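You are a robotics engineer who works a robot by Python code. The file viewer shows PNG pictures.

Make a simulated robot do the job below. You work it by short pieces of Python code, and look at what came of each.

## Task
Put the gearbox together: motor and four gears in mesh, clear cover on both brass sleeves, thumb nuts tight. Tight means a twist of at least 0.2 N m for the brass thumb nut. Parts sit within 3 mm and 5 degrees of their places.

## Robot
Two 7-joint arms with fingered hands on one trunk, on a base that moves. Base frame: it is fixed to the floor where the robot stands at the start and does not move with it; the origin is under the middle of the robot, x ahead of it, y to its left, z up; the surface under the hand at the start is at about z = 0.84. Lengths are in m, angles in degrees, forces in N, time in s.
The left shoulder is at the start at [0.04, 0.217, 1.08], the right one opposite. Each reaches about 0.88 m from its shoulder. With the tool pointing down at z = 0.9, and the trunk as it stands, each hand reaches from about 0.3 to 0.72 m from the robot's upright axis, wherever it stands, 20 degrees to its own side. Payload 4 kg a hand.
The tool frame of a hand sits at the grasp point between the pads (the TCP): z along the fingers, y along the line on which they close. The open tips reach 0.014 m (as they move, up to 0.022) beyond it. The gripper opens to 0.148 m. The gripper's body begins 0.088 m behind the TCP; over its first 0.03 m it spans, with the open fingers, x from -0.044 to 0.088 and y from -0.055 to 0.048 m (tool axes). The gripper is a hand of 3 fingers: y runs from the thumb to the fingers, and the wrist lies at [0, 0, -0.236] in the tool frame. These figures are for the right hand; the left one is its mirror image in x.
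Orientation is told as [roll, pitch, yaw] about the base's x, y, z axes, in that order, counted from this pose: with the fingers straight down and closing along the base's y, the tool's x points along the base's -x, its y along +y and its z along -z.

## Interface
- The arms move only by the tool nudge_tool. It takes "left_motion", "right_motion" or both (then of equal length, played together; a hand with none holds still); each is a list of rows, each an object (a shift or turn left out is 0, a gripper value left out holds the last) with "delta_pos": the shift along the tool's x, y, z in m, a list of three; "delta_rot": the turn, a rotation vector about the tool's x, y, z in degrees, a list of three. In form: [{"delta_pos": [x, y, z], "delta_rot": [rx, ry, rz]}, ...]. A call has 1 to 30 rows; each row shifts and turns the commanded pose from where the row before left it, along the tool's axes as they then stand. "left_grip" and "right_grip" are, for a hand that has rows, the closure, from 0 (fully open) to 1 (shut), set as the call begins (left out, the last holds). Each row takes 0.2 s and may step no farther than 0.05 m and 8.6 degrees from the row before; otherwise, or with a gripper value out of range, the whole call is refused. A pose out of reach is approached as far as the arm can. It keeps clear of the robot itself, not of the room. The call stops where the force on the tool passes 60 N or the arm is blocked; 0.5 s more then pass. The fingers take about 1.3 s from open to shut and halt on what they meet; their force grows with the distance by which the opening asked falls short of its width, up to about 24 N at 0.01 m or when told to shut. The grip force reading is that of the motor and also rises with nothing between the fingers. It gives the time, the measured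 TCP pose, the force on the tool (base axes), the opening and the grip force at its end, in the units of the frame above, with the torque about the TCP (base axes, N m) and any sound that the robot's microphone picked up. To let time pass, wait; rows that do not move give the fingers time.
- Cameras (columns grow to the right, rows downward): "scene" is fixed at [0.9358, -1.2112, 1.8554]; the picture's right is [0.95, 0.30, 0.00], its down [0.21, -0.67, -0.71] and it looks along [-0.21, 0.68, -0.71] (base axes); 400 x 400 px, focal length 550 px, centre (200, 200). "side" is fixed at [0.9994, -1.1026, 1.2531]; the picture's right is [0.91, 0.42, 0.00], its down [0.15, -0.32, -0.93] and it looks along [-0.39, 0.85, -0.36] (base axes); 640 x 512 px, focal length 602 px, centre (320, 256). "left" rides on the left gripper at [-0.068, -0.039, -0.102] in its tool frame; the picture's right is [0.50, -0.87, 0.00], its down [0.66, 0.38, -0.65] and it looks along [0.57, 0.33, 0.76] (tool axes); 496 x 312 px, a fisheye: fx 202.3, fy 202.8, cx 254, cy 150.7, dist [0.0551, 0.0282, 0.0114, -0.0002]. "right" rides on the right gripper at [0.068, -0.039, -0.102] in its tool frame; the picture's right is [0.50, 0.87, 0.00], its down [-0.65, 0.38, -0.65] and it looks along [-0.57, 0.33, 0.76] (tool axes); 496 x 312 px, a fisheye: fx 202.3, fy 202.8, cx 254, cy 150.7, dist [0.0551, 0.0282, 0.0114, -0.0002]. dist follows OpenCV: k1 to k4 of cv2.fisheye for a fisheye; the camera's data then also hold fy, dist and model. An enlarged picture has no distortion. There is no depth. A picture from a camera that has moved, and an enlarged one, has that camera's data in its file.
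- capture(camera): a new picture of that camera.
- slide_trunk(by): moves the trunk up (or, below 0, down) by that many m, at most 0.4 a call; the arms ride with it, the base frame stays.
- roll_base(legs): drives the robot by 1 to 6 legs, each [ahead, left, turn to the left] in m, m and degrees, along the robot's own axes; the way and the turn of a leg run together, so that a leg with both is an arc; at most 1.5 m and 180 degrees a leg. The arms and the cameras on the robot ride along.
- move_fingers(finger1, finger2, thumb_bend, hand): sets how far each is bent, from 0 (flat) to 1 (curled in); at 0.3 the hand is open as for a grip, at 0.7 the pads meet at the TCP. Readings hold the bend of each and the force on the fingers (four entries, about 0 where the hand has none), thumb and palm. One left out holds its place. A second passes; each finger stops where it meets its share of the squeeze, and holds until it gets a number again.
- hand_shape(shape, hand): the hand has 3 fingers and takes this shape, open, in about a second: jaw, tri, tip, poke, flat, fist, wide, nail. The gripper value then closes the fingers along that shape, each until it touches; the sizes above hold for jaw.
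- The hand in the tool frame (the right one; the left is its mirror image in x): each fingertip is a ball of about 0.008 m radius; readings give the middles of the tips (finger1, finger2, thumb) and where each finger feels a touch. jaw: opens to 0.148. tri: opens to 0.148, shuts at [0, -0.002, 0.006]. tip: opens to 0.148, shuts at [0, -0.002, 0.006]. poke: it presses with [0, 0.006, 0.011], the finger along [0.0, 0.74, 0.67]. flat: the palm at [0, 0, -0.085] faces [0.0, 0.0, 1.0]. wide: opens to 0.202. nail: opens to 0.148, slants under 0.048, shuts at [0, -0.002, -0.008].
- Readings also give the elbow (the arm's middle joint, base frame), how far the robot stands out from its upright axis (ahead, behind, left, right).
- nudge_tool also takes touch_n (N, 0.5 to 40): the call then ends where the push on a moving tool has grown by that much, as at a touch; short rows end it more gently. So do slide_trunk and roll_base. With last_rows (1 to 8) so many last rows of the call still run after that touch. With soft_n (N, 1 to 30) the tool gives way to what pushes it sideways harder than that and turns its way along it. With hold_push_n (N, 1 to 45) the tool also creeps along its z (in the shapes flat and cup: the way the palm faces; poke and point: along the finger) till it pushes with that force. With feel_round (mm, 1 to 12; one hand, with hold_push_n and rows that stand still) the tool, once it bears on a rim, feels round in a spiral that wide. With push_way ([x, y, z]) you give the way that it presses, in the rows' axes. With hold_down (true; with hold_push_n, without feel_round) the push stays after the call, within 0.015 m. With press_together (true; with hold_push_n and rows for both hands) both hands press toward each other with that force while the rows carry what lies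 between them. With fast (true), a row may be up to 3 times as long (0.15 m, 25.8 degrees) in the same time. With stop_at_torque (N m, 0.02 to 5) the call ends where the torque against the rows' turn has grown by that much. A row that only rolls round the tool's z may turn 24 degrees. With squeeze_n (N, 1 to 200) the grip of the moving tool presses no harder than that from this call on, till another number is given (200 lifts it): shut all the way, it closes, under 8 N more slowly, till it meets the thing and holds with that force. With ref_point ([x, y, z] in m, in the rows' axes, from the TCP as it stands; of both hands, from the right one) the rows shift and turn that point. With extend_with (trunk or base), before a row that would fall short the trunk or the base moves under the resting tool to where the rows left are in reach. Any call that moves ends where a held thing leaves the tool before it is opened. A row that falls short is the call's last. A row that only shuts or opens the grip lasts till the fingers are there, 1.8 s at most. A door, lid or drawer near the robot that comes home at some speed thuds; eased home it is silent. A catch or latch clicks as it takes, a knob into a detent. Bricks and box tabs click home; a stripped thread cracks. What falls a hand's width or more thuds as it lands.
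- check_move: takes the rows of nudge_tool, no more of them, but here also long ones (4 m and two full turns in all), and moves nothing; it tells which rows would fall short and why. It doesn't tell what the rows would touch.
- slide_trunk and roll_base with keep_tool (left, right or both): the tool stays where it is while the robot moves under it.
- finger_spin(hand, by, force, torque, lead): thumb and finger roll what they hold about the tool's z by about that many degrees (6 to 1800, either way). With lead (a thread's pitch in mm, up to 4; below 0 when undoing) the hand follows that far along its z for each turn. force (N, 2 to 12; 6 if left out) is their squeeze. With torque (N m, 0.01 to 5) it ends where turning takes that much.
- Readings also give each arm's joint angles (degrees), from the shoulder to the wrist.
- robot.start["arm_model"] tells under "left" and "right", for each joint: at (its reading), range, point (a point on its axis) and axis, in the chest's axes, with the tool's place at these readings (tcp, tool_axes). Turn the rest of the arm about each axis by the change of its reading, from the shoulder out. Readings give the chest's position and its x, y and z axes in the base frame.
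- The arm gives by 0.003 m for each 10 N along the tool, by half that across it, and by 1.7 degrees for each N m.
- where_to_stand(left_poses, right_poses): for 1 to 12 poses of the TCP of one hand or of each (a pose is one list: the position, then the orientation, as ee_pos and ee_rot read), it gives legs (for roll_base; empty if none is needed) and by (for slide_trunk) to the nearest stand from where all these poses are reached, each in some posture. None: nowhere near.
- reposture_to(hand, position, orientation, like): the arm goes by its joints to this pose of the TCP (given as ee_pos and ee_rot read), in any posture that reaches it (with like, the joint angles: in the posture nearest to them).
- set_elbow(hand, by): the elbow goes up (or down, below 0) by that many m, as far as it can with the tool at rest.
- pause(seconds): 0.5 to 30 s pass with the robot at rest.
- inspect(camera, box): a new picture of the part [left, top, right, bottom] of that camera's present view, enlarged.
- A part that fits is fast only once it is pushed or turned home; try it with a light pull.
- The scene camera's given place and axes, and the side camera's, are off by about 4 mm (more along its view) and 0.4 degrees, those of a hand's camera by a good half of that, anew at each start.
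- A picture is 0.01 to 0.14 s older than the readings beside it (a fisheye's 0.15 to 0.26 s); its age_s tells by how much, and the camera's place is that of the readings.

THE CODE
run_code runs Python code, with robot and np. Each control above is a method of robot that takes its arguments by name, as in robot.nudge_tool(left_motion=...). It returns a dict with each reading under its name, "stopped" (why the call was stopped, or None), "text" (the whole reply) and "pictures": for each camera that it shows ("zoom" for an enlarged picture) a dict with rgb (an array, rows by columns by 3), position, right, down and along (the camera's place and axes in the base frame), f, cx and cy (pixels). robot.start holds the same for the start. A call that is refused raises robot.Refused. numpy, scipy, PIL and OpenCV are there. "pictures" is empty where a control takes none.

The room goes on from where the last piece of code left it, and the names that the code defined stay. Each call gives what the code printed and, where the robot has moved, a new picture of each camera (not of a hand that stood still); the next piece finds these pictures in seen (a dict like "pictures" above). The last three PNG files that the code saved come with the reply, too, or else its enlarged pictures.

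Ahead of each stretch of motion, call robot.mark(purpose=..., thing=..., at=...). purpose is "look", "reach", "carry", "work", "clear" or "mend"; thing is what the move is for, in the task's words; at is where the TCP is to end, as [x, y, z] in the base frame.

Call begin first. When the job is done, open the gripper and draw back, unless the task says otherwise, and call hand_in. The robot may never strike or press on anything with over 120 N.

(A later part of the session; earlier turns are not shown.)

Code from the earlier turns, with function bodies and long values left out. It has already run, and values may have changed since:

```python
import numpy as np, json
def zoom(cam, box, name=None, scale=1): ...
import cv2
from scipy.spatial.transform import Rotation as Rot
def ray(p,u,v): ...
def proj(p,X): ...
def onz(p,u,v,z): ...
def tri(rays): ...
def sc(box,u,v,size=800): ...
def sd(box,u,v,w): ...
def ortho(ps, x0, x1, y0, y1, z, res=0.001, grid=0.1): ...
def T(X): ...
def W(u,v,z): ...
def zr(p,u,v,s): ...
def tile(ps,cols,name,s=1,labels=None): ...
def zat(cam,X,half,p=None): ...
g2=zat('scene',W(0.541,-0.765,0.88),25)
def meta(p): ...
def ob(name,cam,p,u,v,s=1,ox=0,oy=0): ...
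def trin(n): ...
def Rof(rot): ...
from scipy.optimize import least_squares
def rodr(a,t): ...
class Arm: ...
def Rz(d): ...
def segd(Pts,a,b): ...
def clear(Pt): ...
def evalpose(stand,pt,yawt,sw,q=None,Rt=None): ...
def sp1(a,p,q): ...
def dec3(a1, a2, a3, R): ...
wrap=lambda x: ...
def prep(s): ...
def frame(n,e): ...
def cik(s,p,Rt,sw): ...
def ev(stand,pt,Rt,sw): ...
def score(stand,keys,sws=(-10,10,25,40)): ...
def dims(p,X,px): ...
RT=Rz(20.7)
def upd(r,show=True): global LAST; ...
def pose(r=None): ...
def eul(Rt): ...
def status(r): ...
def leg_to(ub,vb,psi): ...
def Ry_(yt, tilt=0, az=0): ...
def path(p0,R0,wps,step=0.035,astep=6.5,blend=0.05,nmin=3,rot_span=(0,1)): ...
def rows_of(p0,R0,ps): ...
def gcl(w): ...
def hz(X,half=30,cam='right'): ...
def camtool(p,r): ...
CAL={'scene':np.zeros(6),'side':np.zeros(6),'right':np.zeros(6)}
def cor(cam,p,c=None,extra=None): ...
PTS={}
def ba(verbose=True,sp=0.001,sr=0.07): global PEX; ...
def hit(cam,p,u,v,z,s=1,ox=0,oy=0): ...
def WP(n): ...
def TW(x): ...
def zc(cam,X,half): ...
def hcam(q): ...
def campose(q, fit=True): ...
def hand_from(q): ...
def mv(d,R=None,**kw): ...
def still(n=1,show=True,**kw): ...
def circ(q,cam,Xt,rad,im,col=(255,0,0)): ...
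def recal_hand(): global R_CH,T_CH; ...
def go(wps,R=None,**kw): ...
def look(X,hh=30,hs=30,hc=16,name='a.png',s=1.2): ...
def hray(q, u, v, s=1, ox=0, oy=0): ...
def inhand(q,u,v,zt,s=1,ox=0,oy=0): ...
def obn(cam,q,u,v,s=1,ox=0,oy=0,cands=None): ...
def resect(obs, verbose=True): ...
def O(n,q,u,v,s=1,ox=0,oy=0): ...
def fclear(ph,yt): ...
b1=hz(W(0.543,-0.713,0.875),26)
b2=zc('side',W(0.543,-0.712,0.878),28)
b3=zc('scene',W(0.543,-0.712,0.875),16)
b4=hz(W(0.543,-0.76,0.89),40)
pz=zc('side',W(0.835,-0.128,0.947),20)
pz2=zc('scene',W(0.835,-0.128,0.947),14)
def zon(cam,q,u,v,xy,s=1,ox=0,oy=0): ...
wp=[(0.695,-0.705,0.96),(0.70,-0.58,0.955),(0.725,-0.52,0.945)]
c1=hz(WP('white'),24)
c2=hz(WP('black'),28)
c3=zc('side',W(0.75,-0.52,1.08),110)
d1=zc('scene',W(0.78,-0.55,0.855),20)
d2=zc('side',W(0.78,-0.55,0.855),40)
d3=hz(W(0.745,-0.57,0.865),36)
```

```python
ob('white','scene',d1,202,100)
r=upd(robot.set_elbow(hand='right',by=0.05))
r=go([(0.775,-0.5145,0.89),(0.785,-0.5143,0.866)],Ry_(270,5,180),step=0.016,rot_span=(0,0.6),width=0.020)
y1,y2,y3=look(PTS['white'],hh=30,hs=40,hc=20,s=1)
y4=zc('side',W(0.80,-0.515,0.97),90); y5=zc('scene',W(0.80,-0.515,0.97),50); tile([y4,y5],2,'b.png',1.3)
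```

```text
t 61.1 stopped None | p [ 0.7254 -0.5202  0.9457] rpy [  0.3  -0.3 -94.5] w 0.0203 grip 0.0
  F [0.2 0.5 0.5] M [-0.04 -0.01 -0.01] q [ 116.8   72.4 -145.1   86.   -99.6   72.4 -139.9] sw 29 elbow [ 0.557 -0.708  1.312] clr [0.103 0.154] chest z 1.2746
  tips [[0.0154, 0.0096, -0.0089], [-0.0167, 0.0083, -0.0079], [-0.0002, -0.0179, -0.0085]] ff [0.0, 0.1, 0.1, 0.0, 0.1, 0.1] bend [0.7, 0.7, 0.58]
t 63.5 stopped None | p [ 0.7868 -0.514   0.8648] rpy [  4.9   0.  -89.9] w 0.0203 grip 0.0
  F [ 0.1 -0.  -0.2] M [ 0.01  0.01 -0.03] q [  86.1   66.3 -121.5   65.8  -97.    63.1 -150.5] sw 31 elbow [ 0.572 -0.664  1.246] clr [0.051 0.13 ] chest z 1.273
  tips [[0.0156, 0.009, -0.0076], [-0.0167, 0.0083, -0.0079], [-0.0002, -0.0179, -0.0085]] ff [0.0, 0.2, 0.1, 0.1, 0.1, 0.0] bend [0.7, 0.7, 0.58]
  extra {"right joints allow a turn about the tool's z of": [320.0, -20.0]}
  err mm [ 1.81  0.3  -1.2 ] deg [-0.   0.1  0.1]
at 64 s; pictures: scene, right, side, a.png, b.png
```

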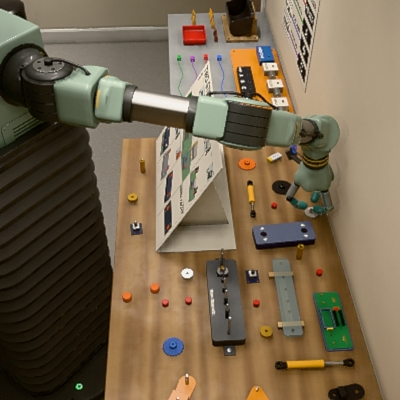

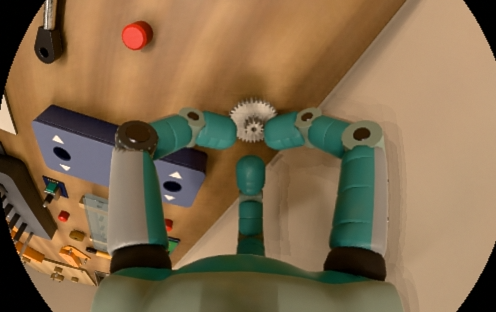

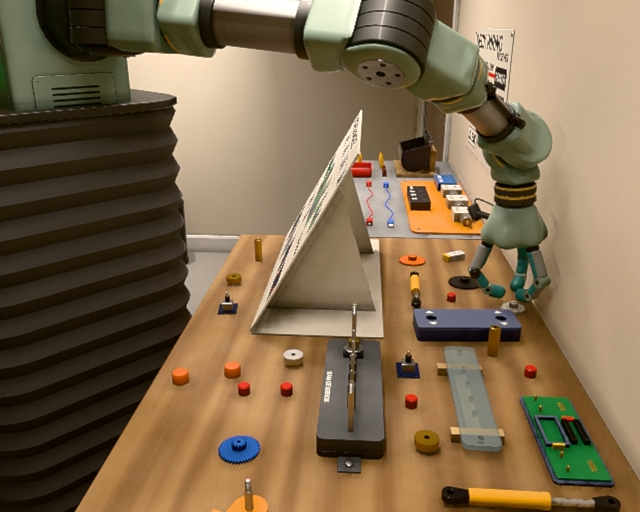

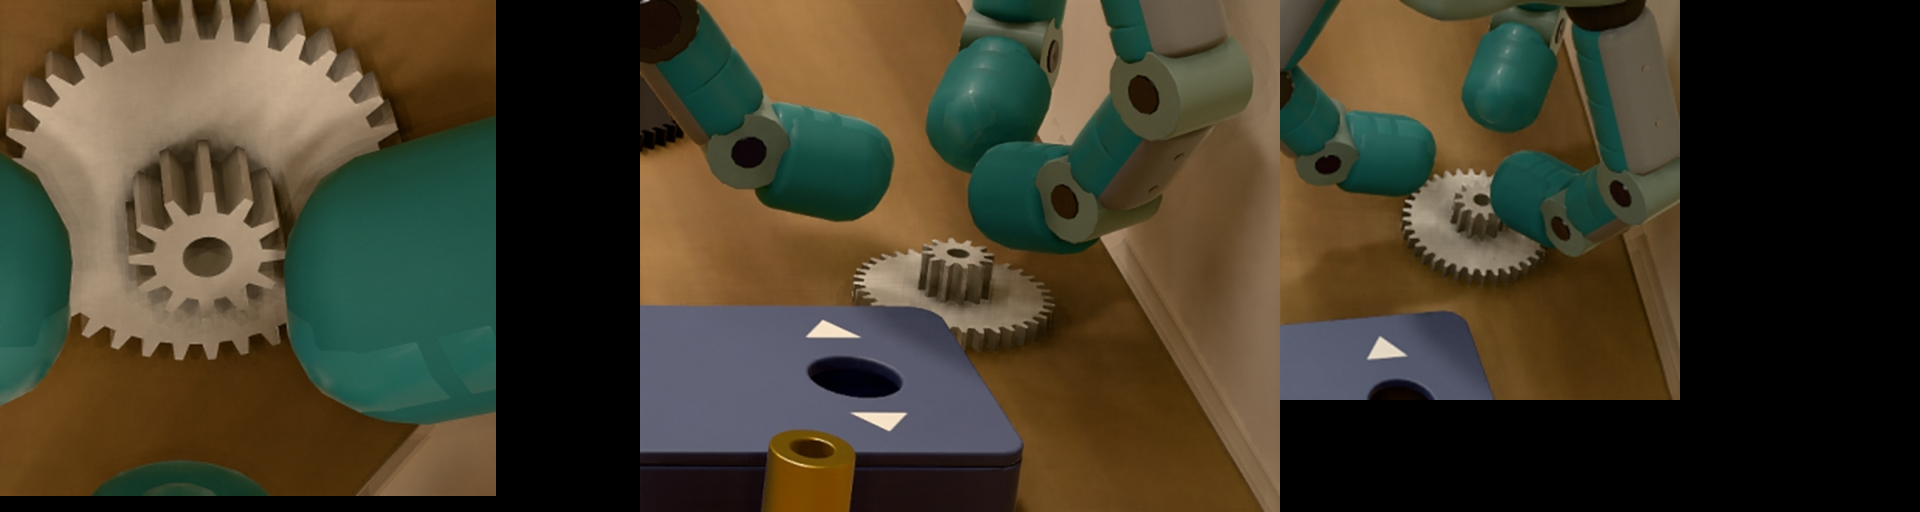

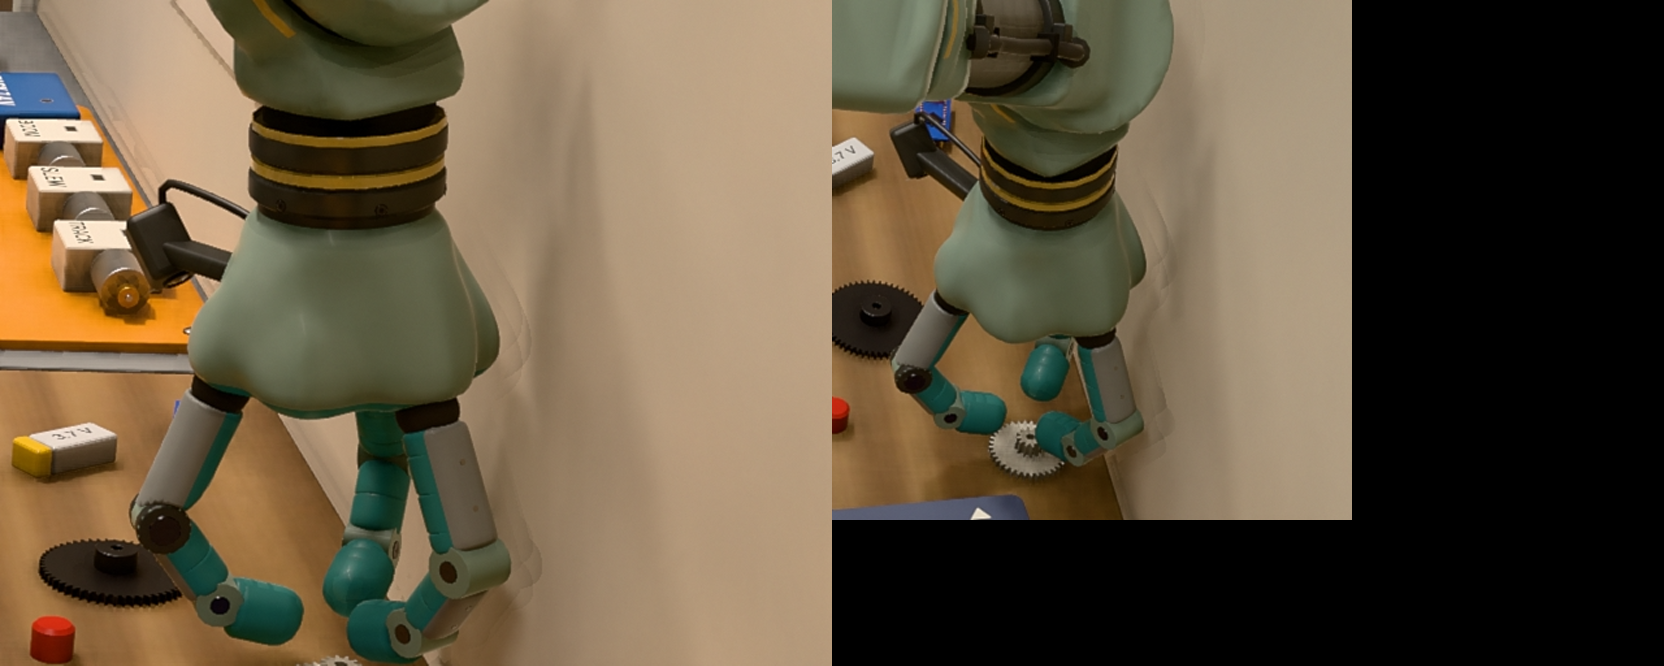

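```python
ph,Rh=resect([O('white',y1,207,257)]); print(ph,pose()[0])
ball=ph+Rh@np.array([0,0,-0.009]); d=PTS['white']-ball; print('ball centre',ball,'to gear',d)
d[0]-=0.0005; d[2]=0; p0=pose()[0]
r=go([p0+d+[0,0,-0.008],p0+d+[0,0,-0.028]],step=0.003,blend=0.003,touch_n=3)
y1,y2,y3=look(PTS['white'],hh=30,hs=40,hc=20,s=1)
```

```text
pose fix [1.78 0.97 0.19] [ 0.01 -0.01  0.02] res mm [0.03]
[ 0.7862 -0.5145  0.8655] [ 0.7868 -0.514   0.8648]
ball centre [ 0.7855 -0.5144  0.8744] to gear [ 0.0043  0.0003 -0.0227]
t 66.1 stopped stopped in row 11 (right hand): the force on the tool changed by as much as was asked; the commanded pose now lies on the row's line, as far along as the tool got | p [ 0.7909 -0.5143  0.8448] rpy [  4.8   0.  -89.9] w 0.0206 grip 0.1
  F [-0.1 -0.1  1.3] M [0.02 0.06 0.01] q [  81.7   64.1 -120.1   61.2  -93.8   60.7 -152.6] sw 33 elbow [ 0.572 -0.65   1.233] clr [0.04  0.127] chest z 1.273
  tips [[0.0156, 0.009, -0.0076], [-0.0167, 0.0083, -0.0079], [-0.0001, -0.0178, -0.0094]] ff [0.1, 0.0, 0.0, 0.0, 1.7, 0.1] bend [0.7, 0.7, 0.58]
  extra {'right_touch': [None, None, [0.0009, -0.018, -0.0007]], "right joints allow a turn about the tool's z of": [320.0, -10.0], 'stopped in row 11 (right hand)': "the force on the tool changed by as much as was asked; the commanded pose now lies on the row's line, as far along as the tool got"}
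  err mm [ 0.25 -0.53  8.  ] deg [-0.   0.1 -0. ]
at 66 s; pictures: scene, right, side, a.png
```

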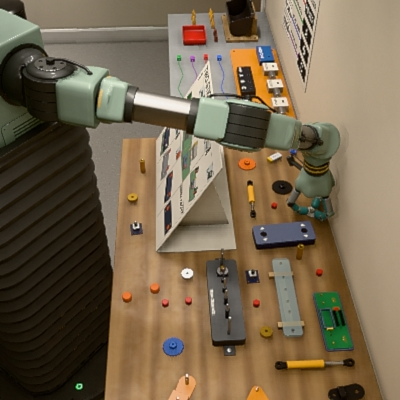

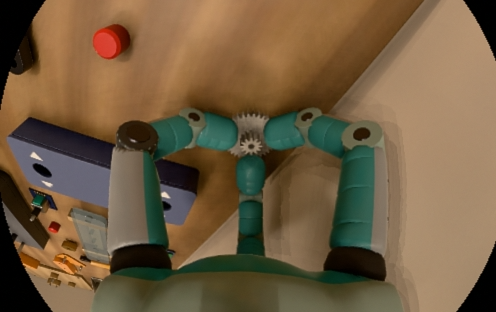

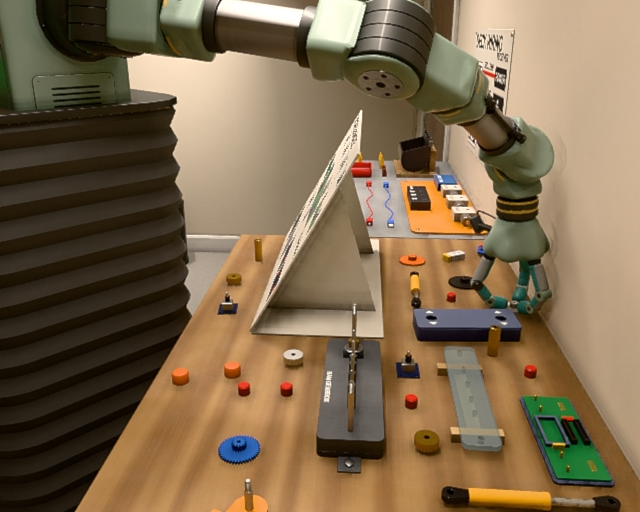

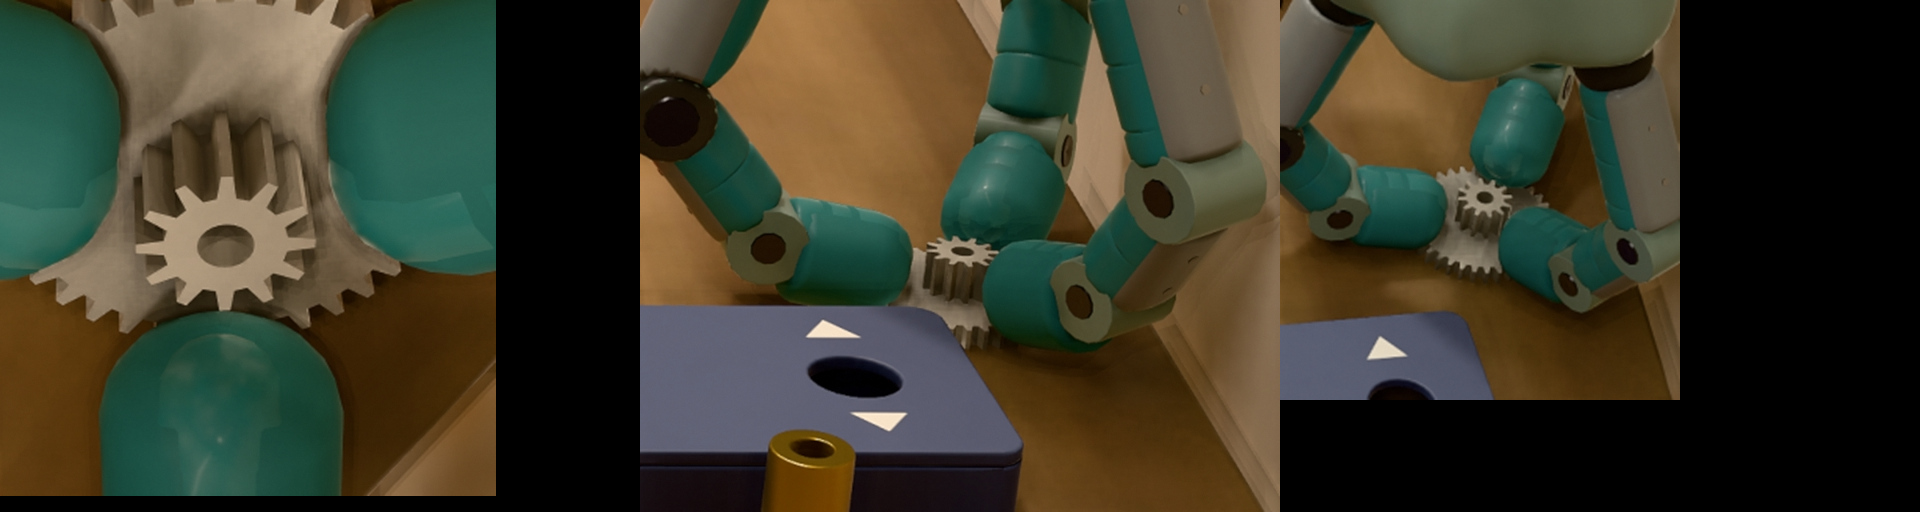

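```python
r=still(4,hold_push_n=4.5)
r=still(6,hold_push_n=4,right_grip=1.0,squeeze_n=6)
y1,y2,y3=look(PTS['white'],hh=30,hs=40,hc=20,s=1)
```

```text
t 67.2 stopped None | p [ 0.7912 -0.5143  0.8451] rpy [  4.8   0.  -89.9] w 0.0207 grip 0.0
  F [ 0.5 -0.5  5. ] M [0.02 0.08 0.01] q [  81.6   63.9 -120.    60.7  -93.5   60.8 -153. ] sw 33 elbow [ 0.573 -0.65   1.231] clr [0.039 0.128] chest z 1.2728
  tips [[0.0156, 0.009, -0.0076], [-0.0167, 0.0083, -0.0079], [-0.0009, -0.0183, -0.0077]] ff [0.1, 0.0, 0.0, 0.0, 4.1, 0.1] bend [0.7, 0.7, 0.58]
  extra {'left_mean force': [-0.08, 0.19, -0.02], 'right_mean force': [-0.18, -0.11, 3.49], 'right_touch': [None, None, [-0.0002, -0.0179, -0.0013]], "right joints allow a turn about the tool's z of": [320.0, -10.0]}
t 69.3 stopped None | p [ 0.7921 -0.5145  0.8431] rpy [  4.9   0.  -89.9] w 0.0077 grip 6.2
  F [ 0.8 -0.2  3. ] M [0.01 0.02 0.  ] q [  81.3   63.8 -119.9   60.5  -93.4   60.5 -152.9] sw 33 elbow [ 0.576 -0.647  1.228] clr [0.038 0.128] chest z 1.2728
  tips [[0.0109, 0.0064, -0.0087], [-0.0113, 0.0067, -0.0086], [-0.0005, -0.0092, -0.0097]] ff [4.9, 5.3, 0.0, 0.0, 4.4, 0.0] bend [0.73, 0.73, 0.63]
  extra {'left_mean force': [-0.08, 0.16, -0.12], 'right_mean force': [0.01, -0.07, 2.37], 'right_touch': [[0.0061, 0.0038, -0.0085], [-0.006, 0.0032, -0.0079], [-0.0004, -0.005, -0.0061]], "right joints allow a turn about the tool's z of": [320.0, -10.0]}
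at 69 s; pictures: scene, right, side, a.png
```

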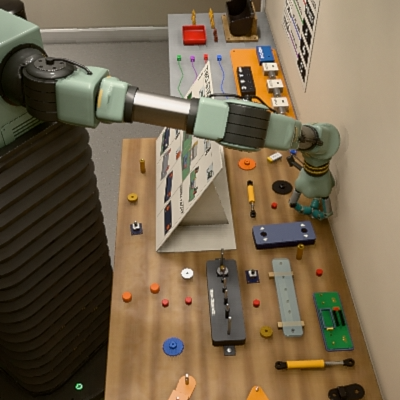

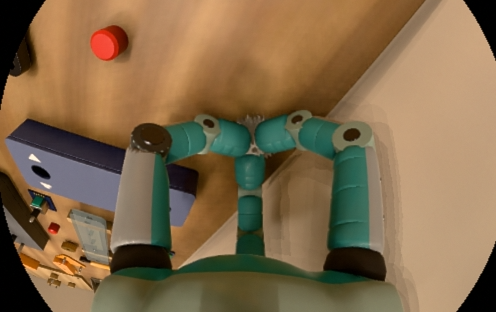

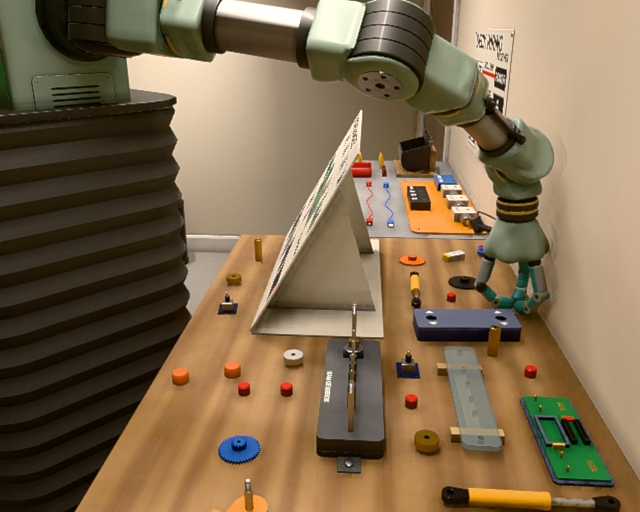

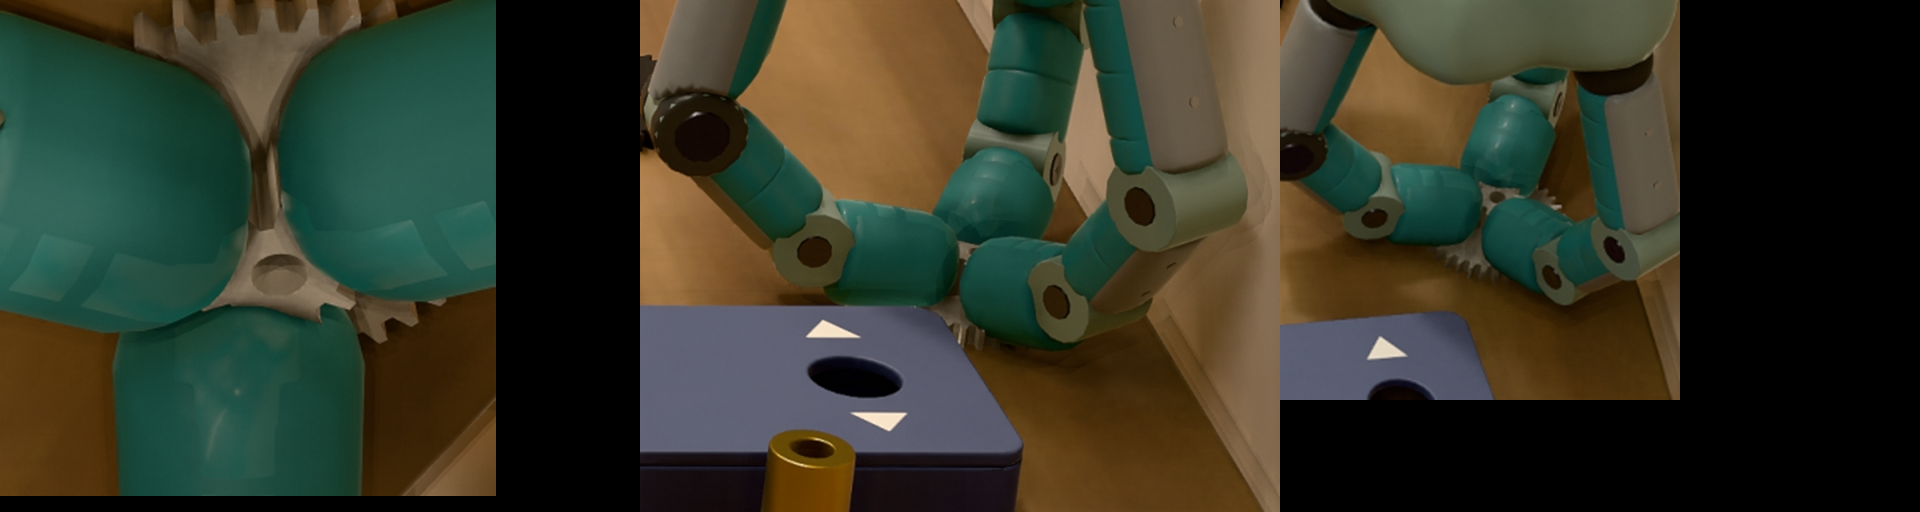

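```python
robot.mark(purpose='carry',thing='white gear',at=W(0.5425,-0.7322,0.878).tolist())
p0=pose()[0]
r=go([p0+[-0.001,0,0.02],p0+[-0.03,0,0.075]],step=0.009,blend=0.015)
def lookheld(hh=44,hs=34,hc=20,dz=0.002,name='a.png',s=1.2):
    X=pose()[0]+[0,0,dz]
    a=hz(W(*X),hh); b=zc('side',W(*X),hs); c=zc('scene',W(*X),hc)
    tile([a,b,c],3,name,s); return a,b,c
y1,y2,y3=lookheld(s=1)
```

```text
t 72.1 stopped None | p [ 0.7613 -0.5144  0.9146] rpy [  4.9   0.  -89.9] w 0.0071 grip 4.4
  F [ 0.7 -0.2  0.2] M [-0.01 -0.03  0.  ] q [  95.9   72.5 -122.6   78.8 -107.    71.6 -145.3] sw 24 elbow [ 0.559 -0.699  1.272] clr [0.072 0.145] chest z 1.2739
  tips [[0.0105, 0.0069, -0.0081], [-0.0105, 0.0055, -0.0077], [-0.0004, -0.0087, -0.0092]] ff [3.9, 4.1, 0.1, 0.1, 2.0, 0.1] bend [0.73, 0.73, 0.63]
  extra {'right_touch': [[0.0054, 0.005, -0.0078], [-0.006, 0.0046, -0.0077], [0.0003, -0.0028, -0.0074]], "right joints allow a turn about the tool's z of": [320.0, -20.0]}
  err mm [-0.76  0.08 -3.5 ] deg [0. 0. 0.]
at 72 s; pictures: scene, right, side, a.png
```

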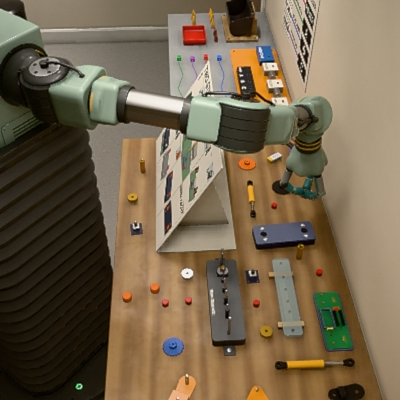

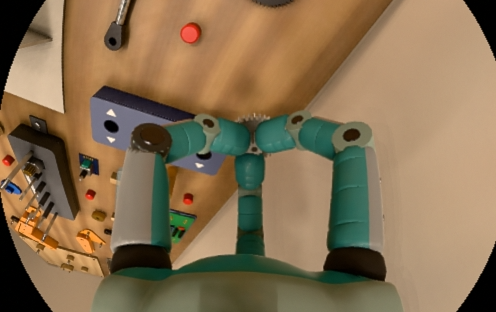

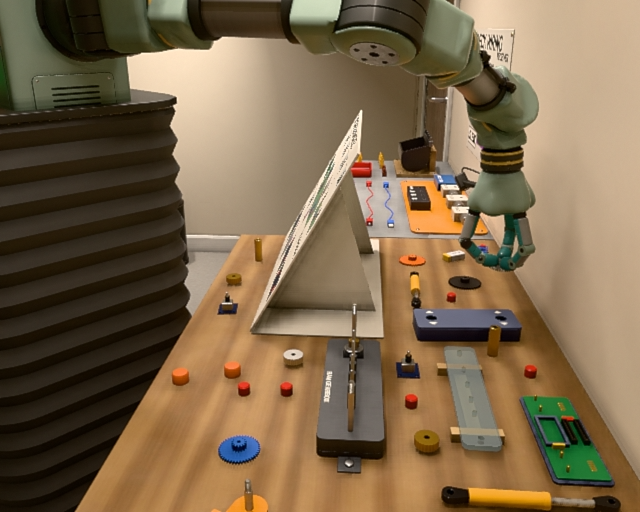

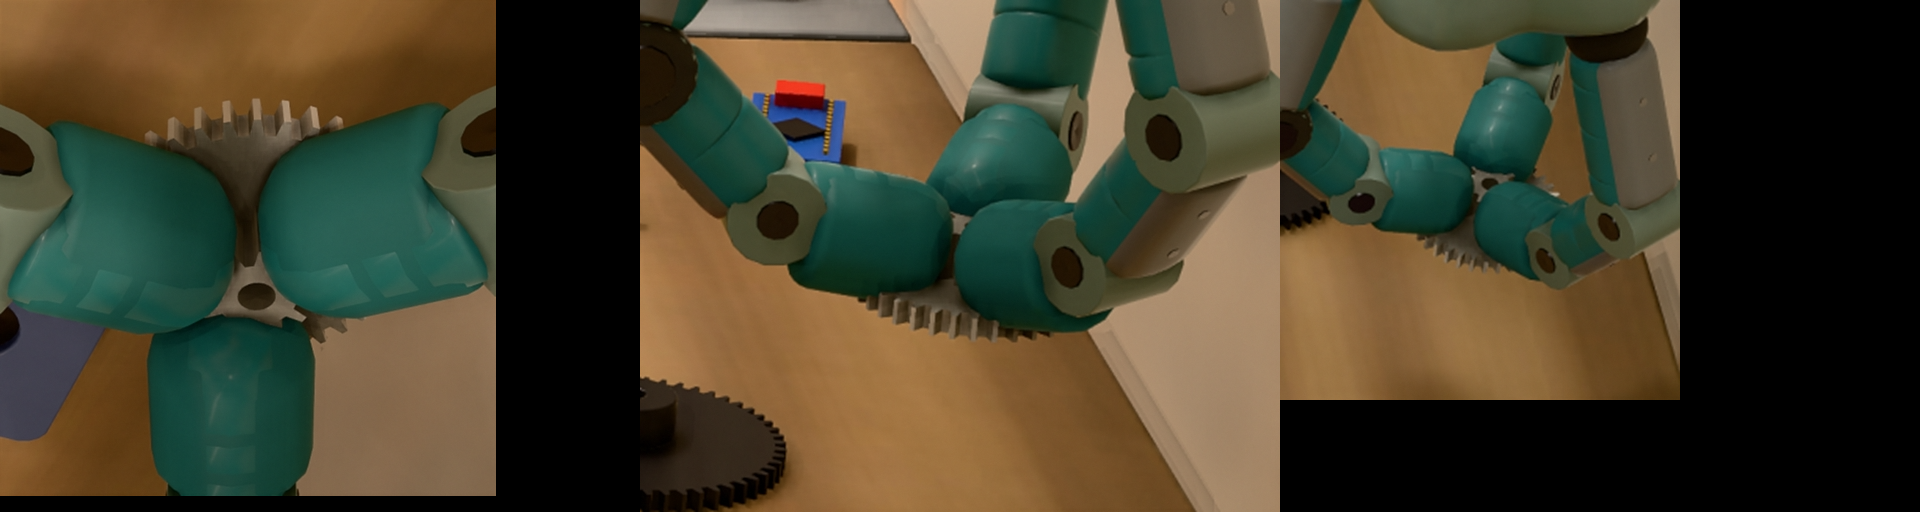

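```python
Rw=Rz(4)@pose()[1]
wp=[(0.705,-0.737,0.945),(0.5415,-0.7335,0.934)]
r=go(wp,Rw,blend=0.04,step=0.028)
y1,y2,y3=lookheld(hh=36,hs=28,hc=18,dz=-0.002,s=1.2,name='a.png')
y4=hz(W(0.543,-0.70,0.89),40); y5=zc('side',W(0.5425,-0.7322,0.915),24); tile([y4,y5],2,'b.png',1.3)
```

```text
t 75.9 stopped None | p [ 0.5419 -0.7358  0.9347] rpy [  4.7   0.5 -85.8] w 0.0071 grip 4.2
  F [ 1.1  0.4 -0.3] M [ 0.   -0.02  0.  ] q [  90.4  125.  -111.7  124.6 -129.6   81.7 -156.3] sw 14 elbow [ 0.327 -0.921  1.262] clr [0.084 0.375] chest z 1.2718
  tips [[0.0105, 0.0069, -0.0081], [-0.0105, 0.0055, -0.0077], [0.0002, -0.0094, -0.0097]] ff [3.4, 3.9, 0.0, 0.0, 1.6, 0.0] bend [0.72, 0.72, 0.63]
  extra {'right_touch': [[0.0049, 0.0051, -0.0067], [-0.0048, 0.0039, -0.0064], [-0.0001, -0.0029, -0.007]], "right joints allow a turn about the tool's z of": [360.0, -30.0]}
  err mm [ 0.41 -2.25  0.7 ] deg [0.48 0.24 0.1 ]
at 76 s; pictures: scene, right, side, b.png
```

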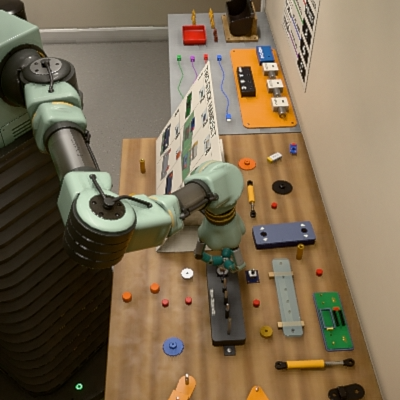

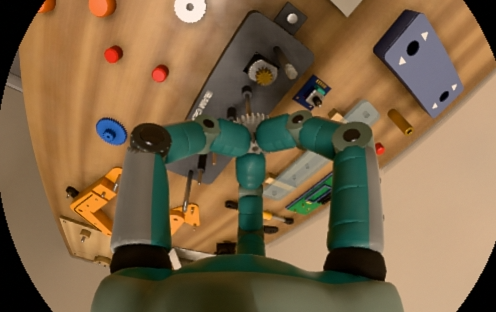

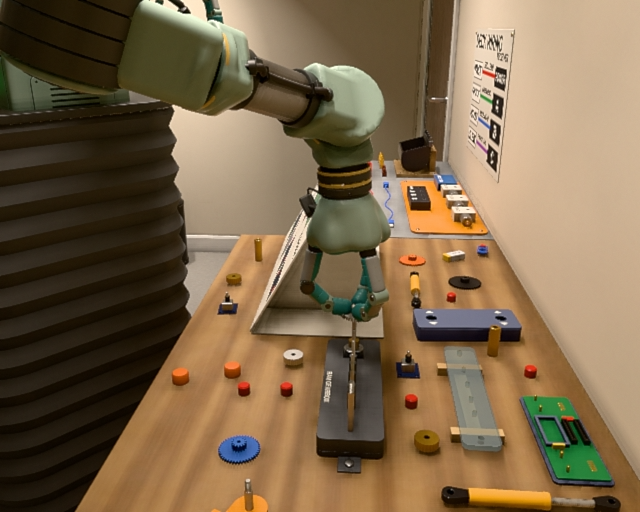

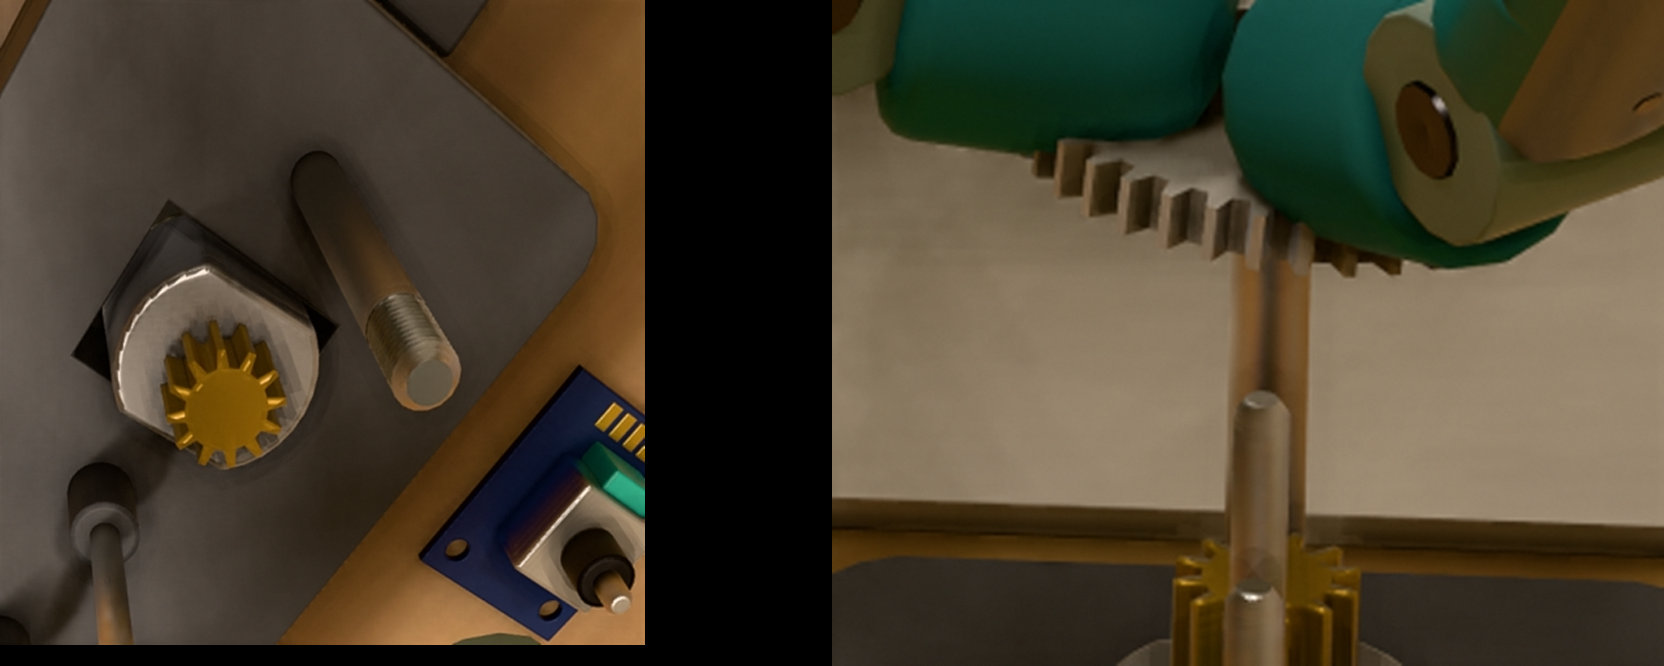

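```python
tile([y1,y3],2,'a.png',1.8); tile([y5],1,'b.png',2)
```

```text
at 76 s; pictures: a.png, b.png
```

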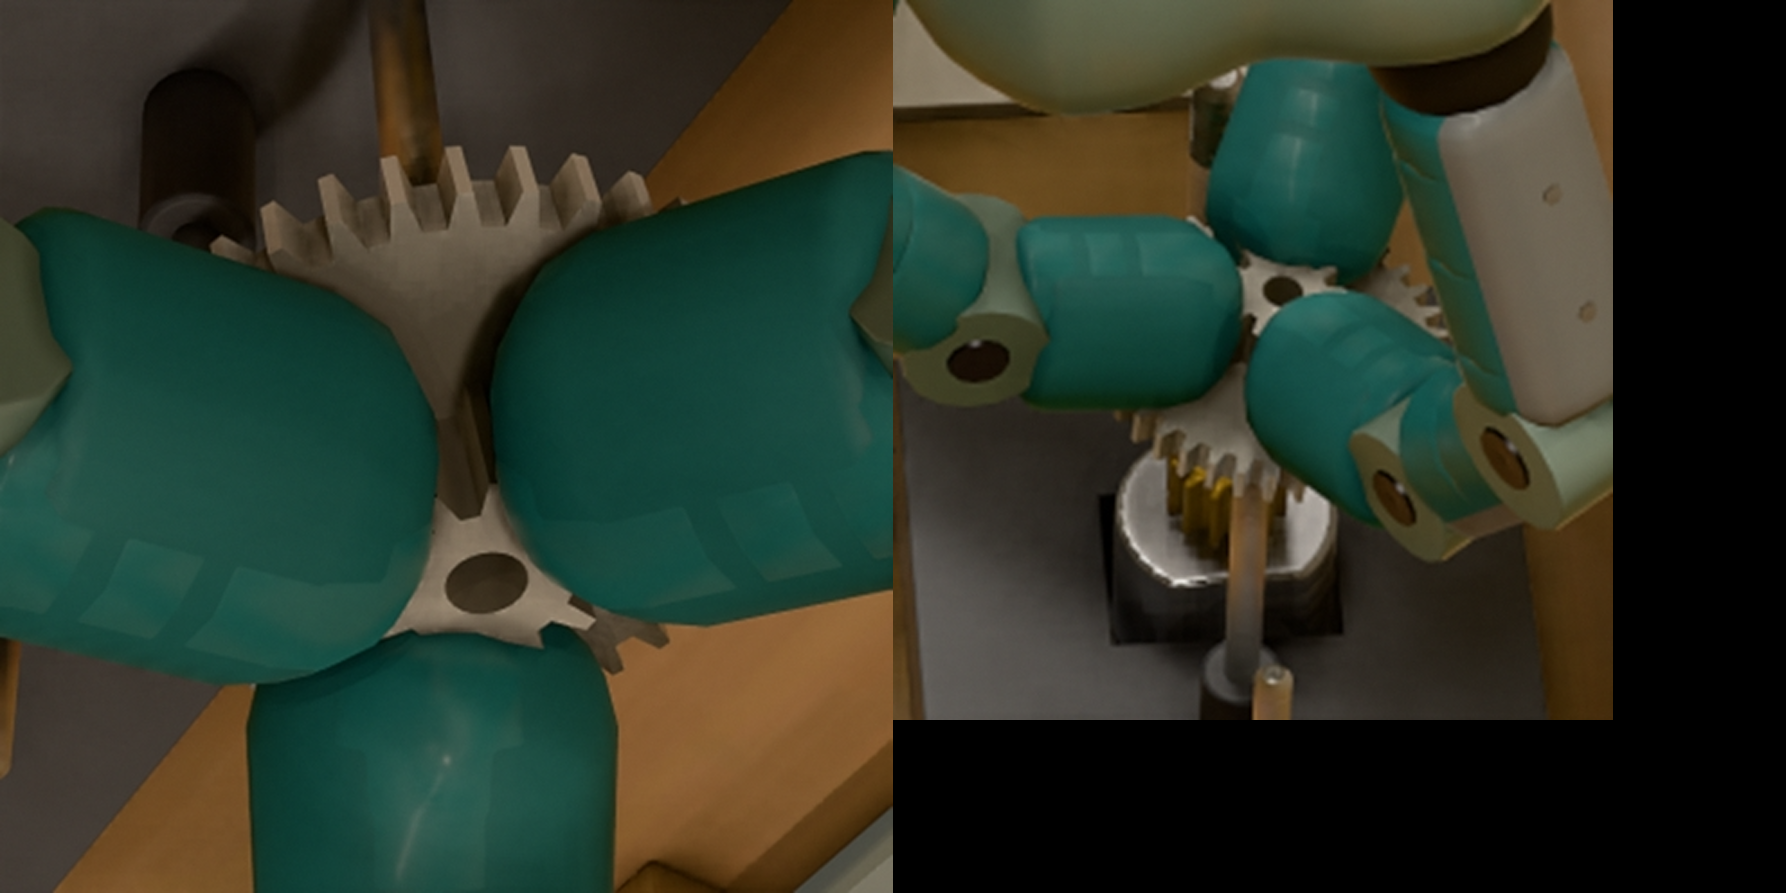

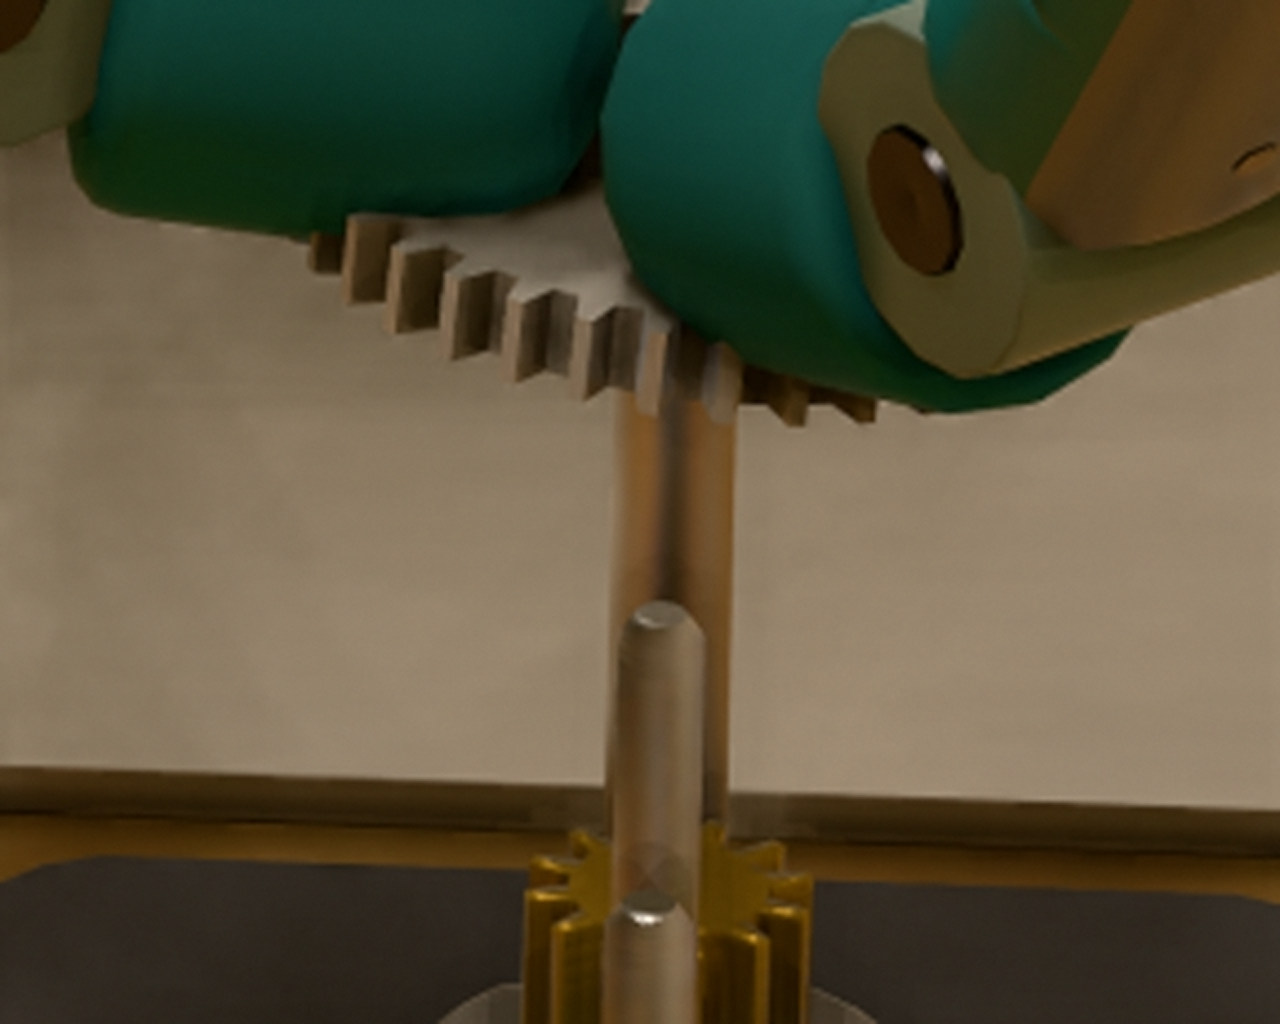

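```python
ob('studF','right',y4,429,382,1.3); ob('pinion','right',y4,224,409,1.3)
for u,v in ((169,200),(340,327),(72,355)): obn('right',y4,u,v,1.3,cands=['pFL','pFR','pNL','pNR'])
ba(False); recal_hand()
print({c:(np.round(CAL[c][:3]*1000,2),np.round(np.degrees(CAL[c][3:]),3)) for c in CAL})
for n in ('pinion','s1','s2','studF'): print(n,PTS[n])
def camof(cam,q): return hcam(q) if cam=='right' else cor(cam,q)
def trayof(cam,q,u,v,s=1,ox=0,oy=0):
    o,d=ray(camof(cam,q),(u-ox)/s,(v-oy)/s); return T(o),T(d)
def gR(x): return Rot.from_rotvec([x[3],x[4],0]).as_matrix()
def fitgear(tips,holes,N,c0,H=0.011,th=0.004,Rt=None):
    # tips: (ray, 0 bottom / 1 top); holes: rays to the top bore centre. x: bottom centre, tilt x, tilt y, phase
    Rt=Rt or (N+2)*0.0005
    def geo(x,free):
        R=gR(x); out=[]; ph=[]
        for (o,d),top in tips:
            ol=R.T@(o-x[:3]); dl=R.T@d; P=ol+dl*(top*th-ol[2])/dl[2]; a=np.arctan2(P[1],P[0]); ph.append(a)
            if not free: a=x[5]+np.round((a-x[5])/(2*np.pi/N))*2*np.pi/N
            out+=list(np.cross(np.array([Rt*np.cos(a),Rt*np.sin(a),top*th])-ol,dl)*1000)
        for o,d in holes: out+=list(2*np.cross(x[:3]+R@[0,0,H]-o,d)*1000)
        return np.array(out),np.array(ph)
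    s=least_squares(lambda x:geo(x,True)[0],np.r_[c0,0,0,0],x_scale=[1e-3]*3+[.01]*3); x=s.x
    x[5]=np.angle(np.exp(1j*N*geo(x,True)[1]).sum())/N
    s=least_squares(lambda x:geo(x,False)[0],x,x_scale=[1e-3]*3+[.01]*3); x=s.x
    print('gear bottom',x[:3],'axis',np.round(np.degrees(gR(x)[:2,2]),1),'phase',round(np.degrees(x[5]),2),'res',np.round(np.linalg.norm(s.fun.reshape(-1,3),axis=1),2))
    return x
tips=[(trayof('right',y1,u,v,1.8),0) for u,v in [(217,237),(268,204),(326,177),(389,158),(453,147),(517,147),(578,155),(636,173)]]
tips+=[(trayof('right',y1,u,v,1.8),1) for u,v in [(272,254),(334,223),(397,204),(463,193),(529,193),(592,203),(667,640),(619,668)]]
tips+=[(trayof('side',y5,u,v,2),0) for u,v in [(347,304),(393,332),(448,358),(511,380),(578,398),(647,412),(721,421),(797,424),(868,420)]]
tips+=[(trayof('side',y5,u,v,2),1) for u,v in [(353,215),(398,246),(453,273),(516,295),(585,315),(657,328)]]
holes=[trayof('right',y1,486,582,1.8),trayof('scene',y3,1283,291,1.8,893,0)]
gx=fitgear(tips,holes,36,pose()[0]+[0,0,-0.003])
ph,Rh=hand_from(y1); print(ph,pose()[0],Rh.T@(gx[:3]-ph),np.degrees(Rh.T@gR(gx)[:,2]))
def phase(cam,q,c,N,rads,show=None):
    cm=camof(cam,q); a=np.linspace(0,2*np.pi,720,endpoint=False); g=q['rgb'].astype(np.float32); o=[]
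    for r_ in rads:
        P=(np.array(c)+np.c_[r_*np.cos(a),r_*np.sin(a),0*a])@RT.T; uv=proj(cm,P).astype(np.float32)-0.5
        o.append(cv2.remap(g,uv[:,0][None],uv[:,1][None],cv2.INTER_LINEAR)[0])
    return a,np.array(o)
def drawgear(cam,q,c,N,ph,R=np.eye(3),im=None,col=(255,0,0),s=1):
    cm=camof(cam,q); im=cv2.resize(q['rgb'],None,fx=s,fy=s,interpolation=cv2.INTER_CUBIC) if im is None else im
    for k in range(N):
        a=np.radians(ph)+k*2*np.pi/N; P=np.array([np.array(c)+R@[r_*np.cos(a),r_*np.sin(a),0] for r_ in ((N-2.5)*0.0005,(N+2)*0.0005)])@RT.T
        uv=proj(cm,P)*s-0.5; cv2.line(im,tuple(int(x*16) for x in uv[0]),tuple(int(x*16) for x in uv[1]),col,1,cv2.LINE_AA,4)
    return im
def tipphase(cam,q,c,N,pts,s=1,ox=0,oy=0):
    a=[]
    for u,v in pts:
        P=hit(cam,q,u,v,c[2],s,ox,oy)-c; a.append(np.arctan2(P[1],P[0]))
    z=np.exp(1j*N*np.array(a)); print('phases',np.round(np.degrees(np.angle(z))/N,1)); return np.degrees(np.angle(z.sum()))/N
pp=tipphase('right',b1,PTS['pinion'],12,[(236,336),(275,336),(308,355),(328,389),(327,428),(306,461),(272,480),(234,480),(200,460),(179,427),(180,389),(202,355)],1.2); print(pp)
```

```text
pFL [13.7 -3.1]
pFR [13.9 -6.5]
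pNL [15.6 -5.9]
hand centre [-0.0008  0.0002]
{'scene': (array([ 0.32,  1.3 , -2.6 ]), array([-0.063,  0.164,  0.235])), 'side': (array([ 1.11, -0.66, -1.02]), array([-0.02 , -0.042,  0.012])), 'right': (array([ 1.78, -0.9 , -1.88]), array([-0.164, -0.114, -0.062]))}
pinion [ 0.543  -0.709   0.8833]
s1 [ 0.5426 -0.733   0.9101]
s2 [ 0.5424 -0.7601  0.91  ]
studF [ 0.5428 -0.687   0.9218]
gear bottom [ 0.544  -0.7334  0.9304] axis [ 4.9 -0.8] phase 4.14 res [0.23 0.17 0.12 0.08 0.06 0.15 0.26 0.25 0.05 0.17 0.11 0.18 0.21 0.25
 0.23 0.17 0.52 0.36 0.24 0.14 0.   0.19 0.24 0.16 0.16 0.13 0.11 0.07
 0.14 0.15 0.24 0.96 0.45]
[ 0.5427 -0.7341  0.9352] [ 0.5419 -0.7358  0.9347] [0.0006 0.001  0.0049] [ -0.7516   9.4765 -56.5017]
phases [ 10.9  12.8 -14.9  14.6  12.7  10.6  10.1  11.7  12.1  11.9  11.9  10.1]
12.023023343698805
at 76 s; pictures: none, as the robot has not moved
```

```python
for Rt_ in (0.0186,0.0188,0.0192):
    for H_ in (0.0105,0.0115): print(Rt_,H_,end=' '); fitgear(tips,holes,36,gx[:3],H=H_,Rt=Rt_) if False else None
import io,contextlib
def fitgear2(tips,holes,N,x0,H=0.011,th=0.004):
    def f(y):
        x=y[:6]; Rt,H_,th_=y[6:]; R=gR(x); out=[]
        for (o,d),top in tips:
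            ol=R.T@(o-x[:3]); dl=R.T@d; P=ol+dl*(top*th_-ol[2])/dl[2]; a=np.arctan2(P[1],P[0]); a=x[5]+np.round((a-x[5])/(2*np.pi/N))*2*np.pi/N
            out+=list(np.cross(np.array([Rt*np.cos(a),Rt*np.sin(a),top*th_])-ol,dl)*1000)
        for o,d in holes: out+=list(2*np.cross(x[:3]+R@[0,0,H_]-o,d)*1000)
        return np.r_[out,(H_-H)*500,(th_-th)*500,(Rt-(N+2)*0.0005)*500]
    s=least_squares(f,np.r_[x0,(N+2)*0.0005,H,th],x_scale=[1e-3]*3+[.01]*3+[1e-3]*3); x=s.x
    print('gear bottom',x[:3],'axis',np.round(np.degrees(gR(x)[:2,2]),1),'phase',round(np.degrees(x[5]),2),'Rt,H,th',x[6:],'res',np.round(np.linalg.norm(s.fun.reshape(-1,3),axis=1),2))
    return x[:6]
print(); gx2=fitgear2(tips,holes,36,gx)
```

```text
0.0186 0.0105 0.0186 0.0115 0.0188 0.0105 0.0188 0.0115 0.0192 0.0105 0.0192 0.0115 
gear bottom [ 0.544  -0.7336  0.93  ] axis [4.9 0.2] phase 3.86 Rt,H,th [0.0188 0.0118 0.0041] res [0.12 0.13 0.13 0.13 0.05 0.06 0.08 0.03 0.13 0.06 0.04 0.1  0.1  0.1
 0.25 0.14 0.34 0.21 0.14 0.09 0.05 0.15 0.16 0.06 0.06 0.18 0.16 0.12
 0.14 0.12 0.18 0.39 0.1  0.4 ]
at 76 s; pictures: none, as the robot has not moved
```

```python
def align(gx,target,dyaw):
    Q=Rz(dyaw)@gR(gx).T; p,R=pose(); ph=HP
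    return p+(np.array(target)+Q@(ph-gx[:3])-ph), Q@R
HP,HR=hand_from(y1); g_in=HR.T@(gx2[:3]-HP); gR_in=HR.T@gR(gx2)@Rz(np.degrees(gx2[5]))
tp,tR=align(gx2,PTS['s1']+[0,0,0.0025],-4.2); print(tp)
p0=pose()[0]
r=go([np.r_[tp[:2],p0[2]-0.008],tp],tR,step=0.005,blend=0.004,rot_span=(0,0.6),still=1)
y1=hz(W(*(pose()[0]+[0,0,-0.002])),36); y4=hz(W(0.543,-0.70,0.895),44); y5=zc('side',W(0.5425,-0.733,0.912),24)
tile([y1,y4],2,'a.png',1.8); tile([y5],1,'b.png',2)
```

```text
[ 0.54   -0.735   0.9171]
t 77.6 stopped None | p [ 0.5398 -0.7352  0.9193] rpy [  9.7  -0.1 -89.7] w 0.0068 grip 4.3
  F [-0.8  0.7 -1. ] M [-0.   -0.03 -0.01] q [  90.7  126.2 -116.3  127.8 -137.    76.1 -145.2] sw 16 elbow [ 0.321 -0.924  1.252] clr [0.08  0.388] chest z 1.2702
  tips [[0.0106, 0.0067, -0.0081], [-0.0105, 0.0055, -0.0077], [0.0002, -0.0094, -0.0084]] ff [4.0, 4.0, 0.0, 0.1, 1.5, 0.0] bend [0.72, 0.73, 0.63]
  extra {'right_touch': [[0.0053, 0.0055, -0.0074], [-0.0049, 0.0051, -0.0073], [0.0, -0.0028, -0.0078]], "right joints allow a turn about the tool's z of": [350.0, -110.0]}
  err mm [-0.2  -0.17  2.19] deg [-0.41 -0.11  0.27]
at 78 s; pictures: scene, right, side, a.png, b.png
```

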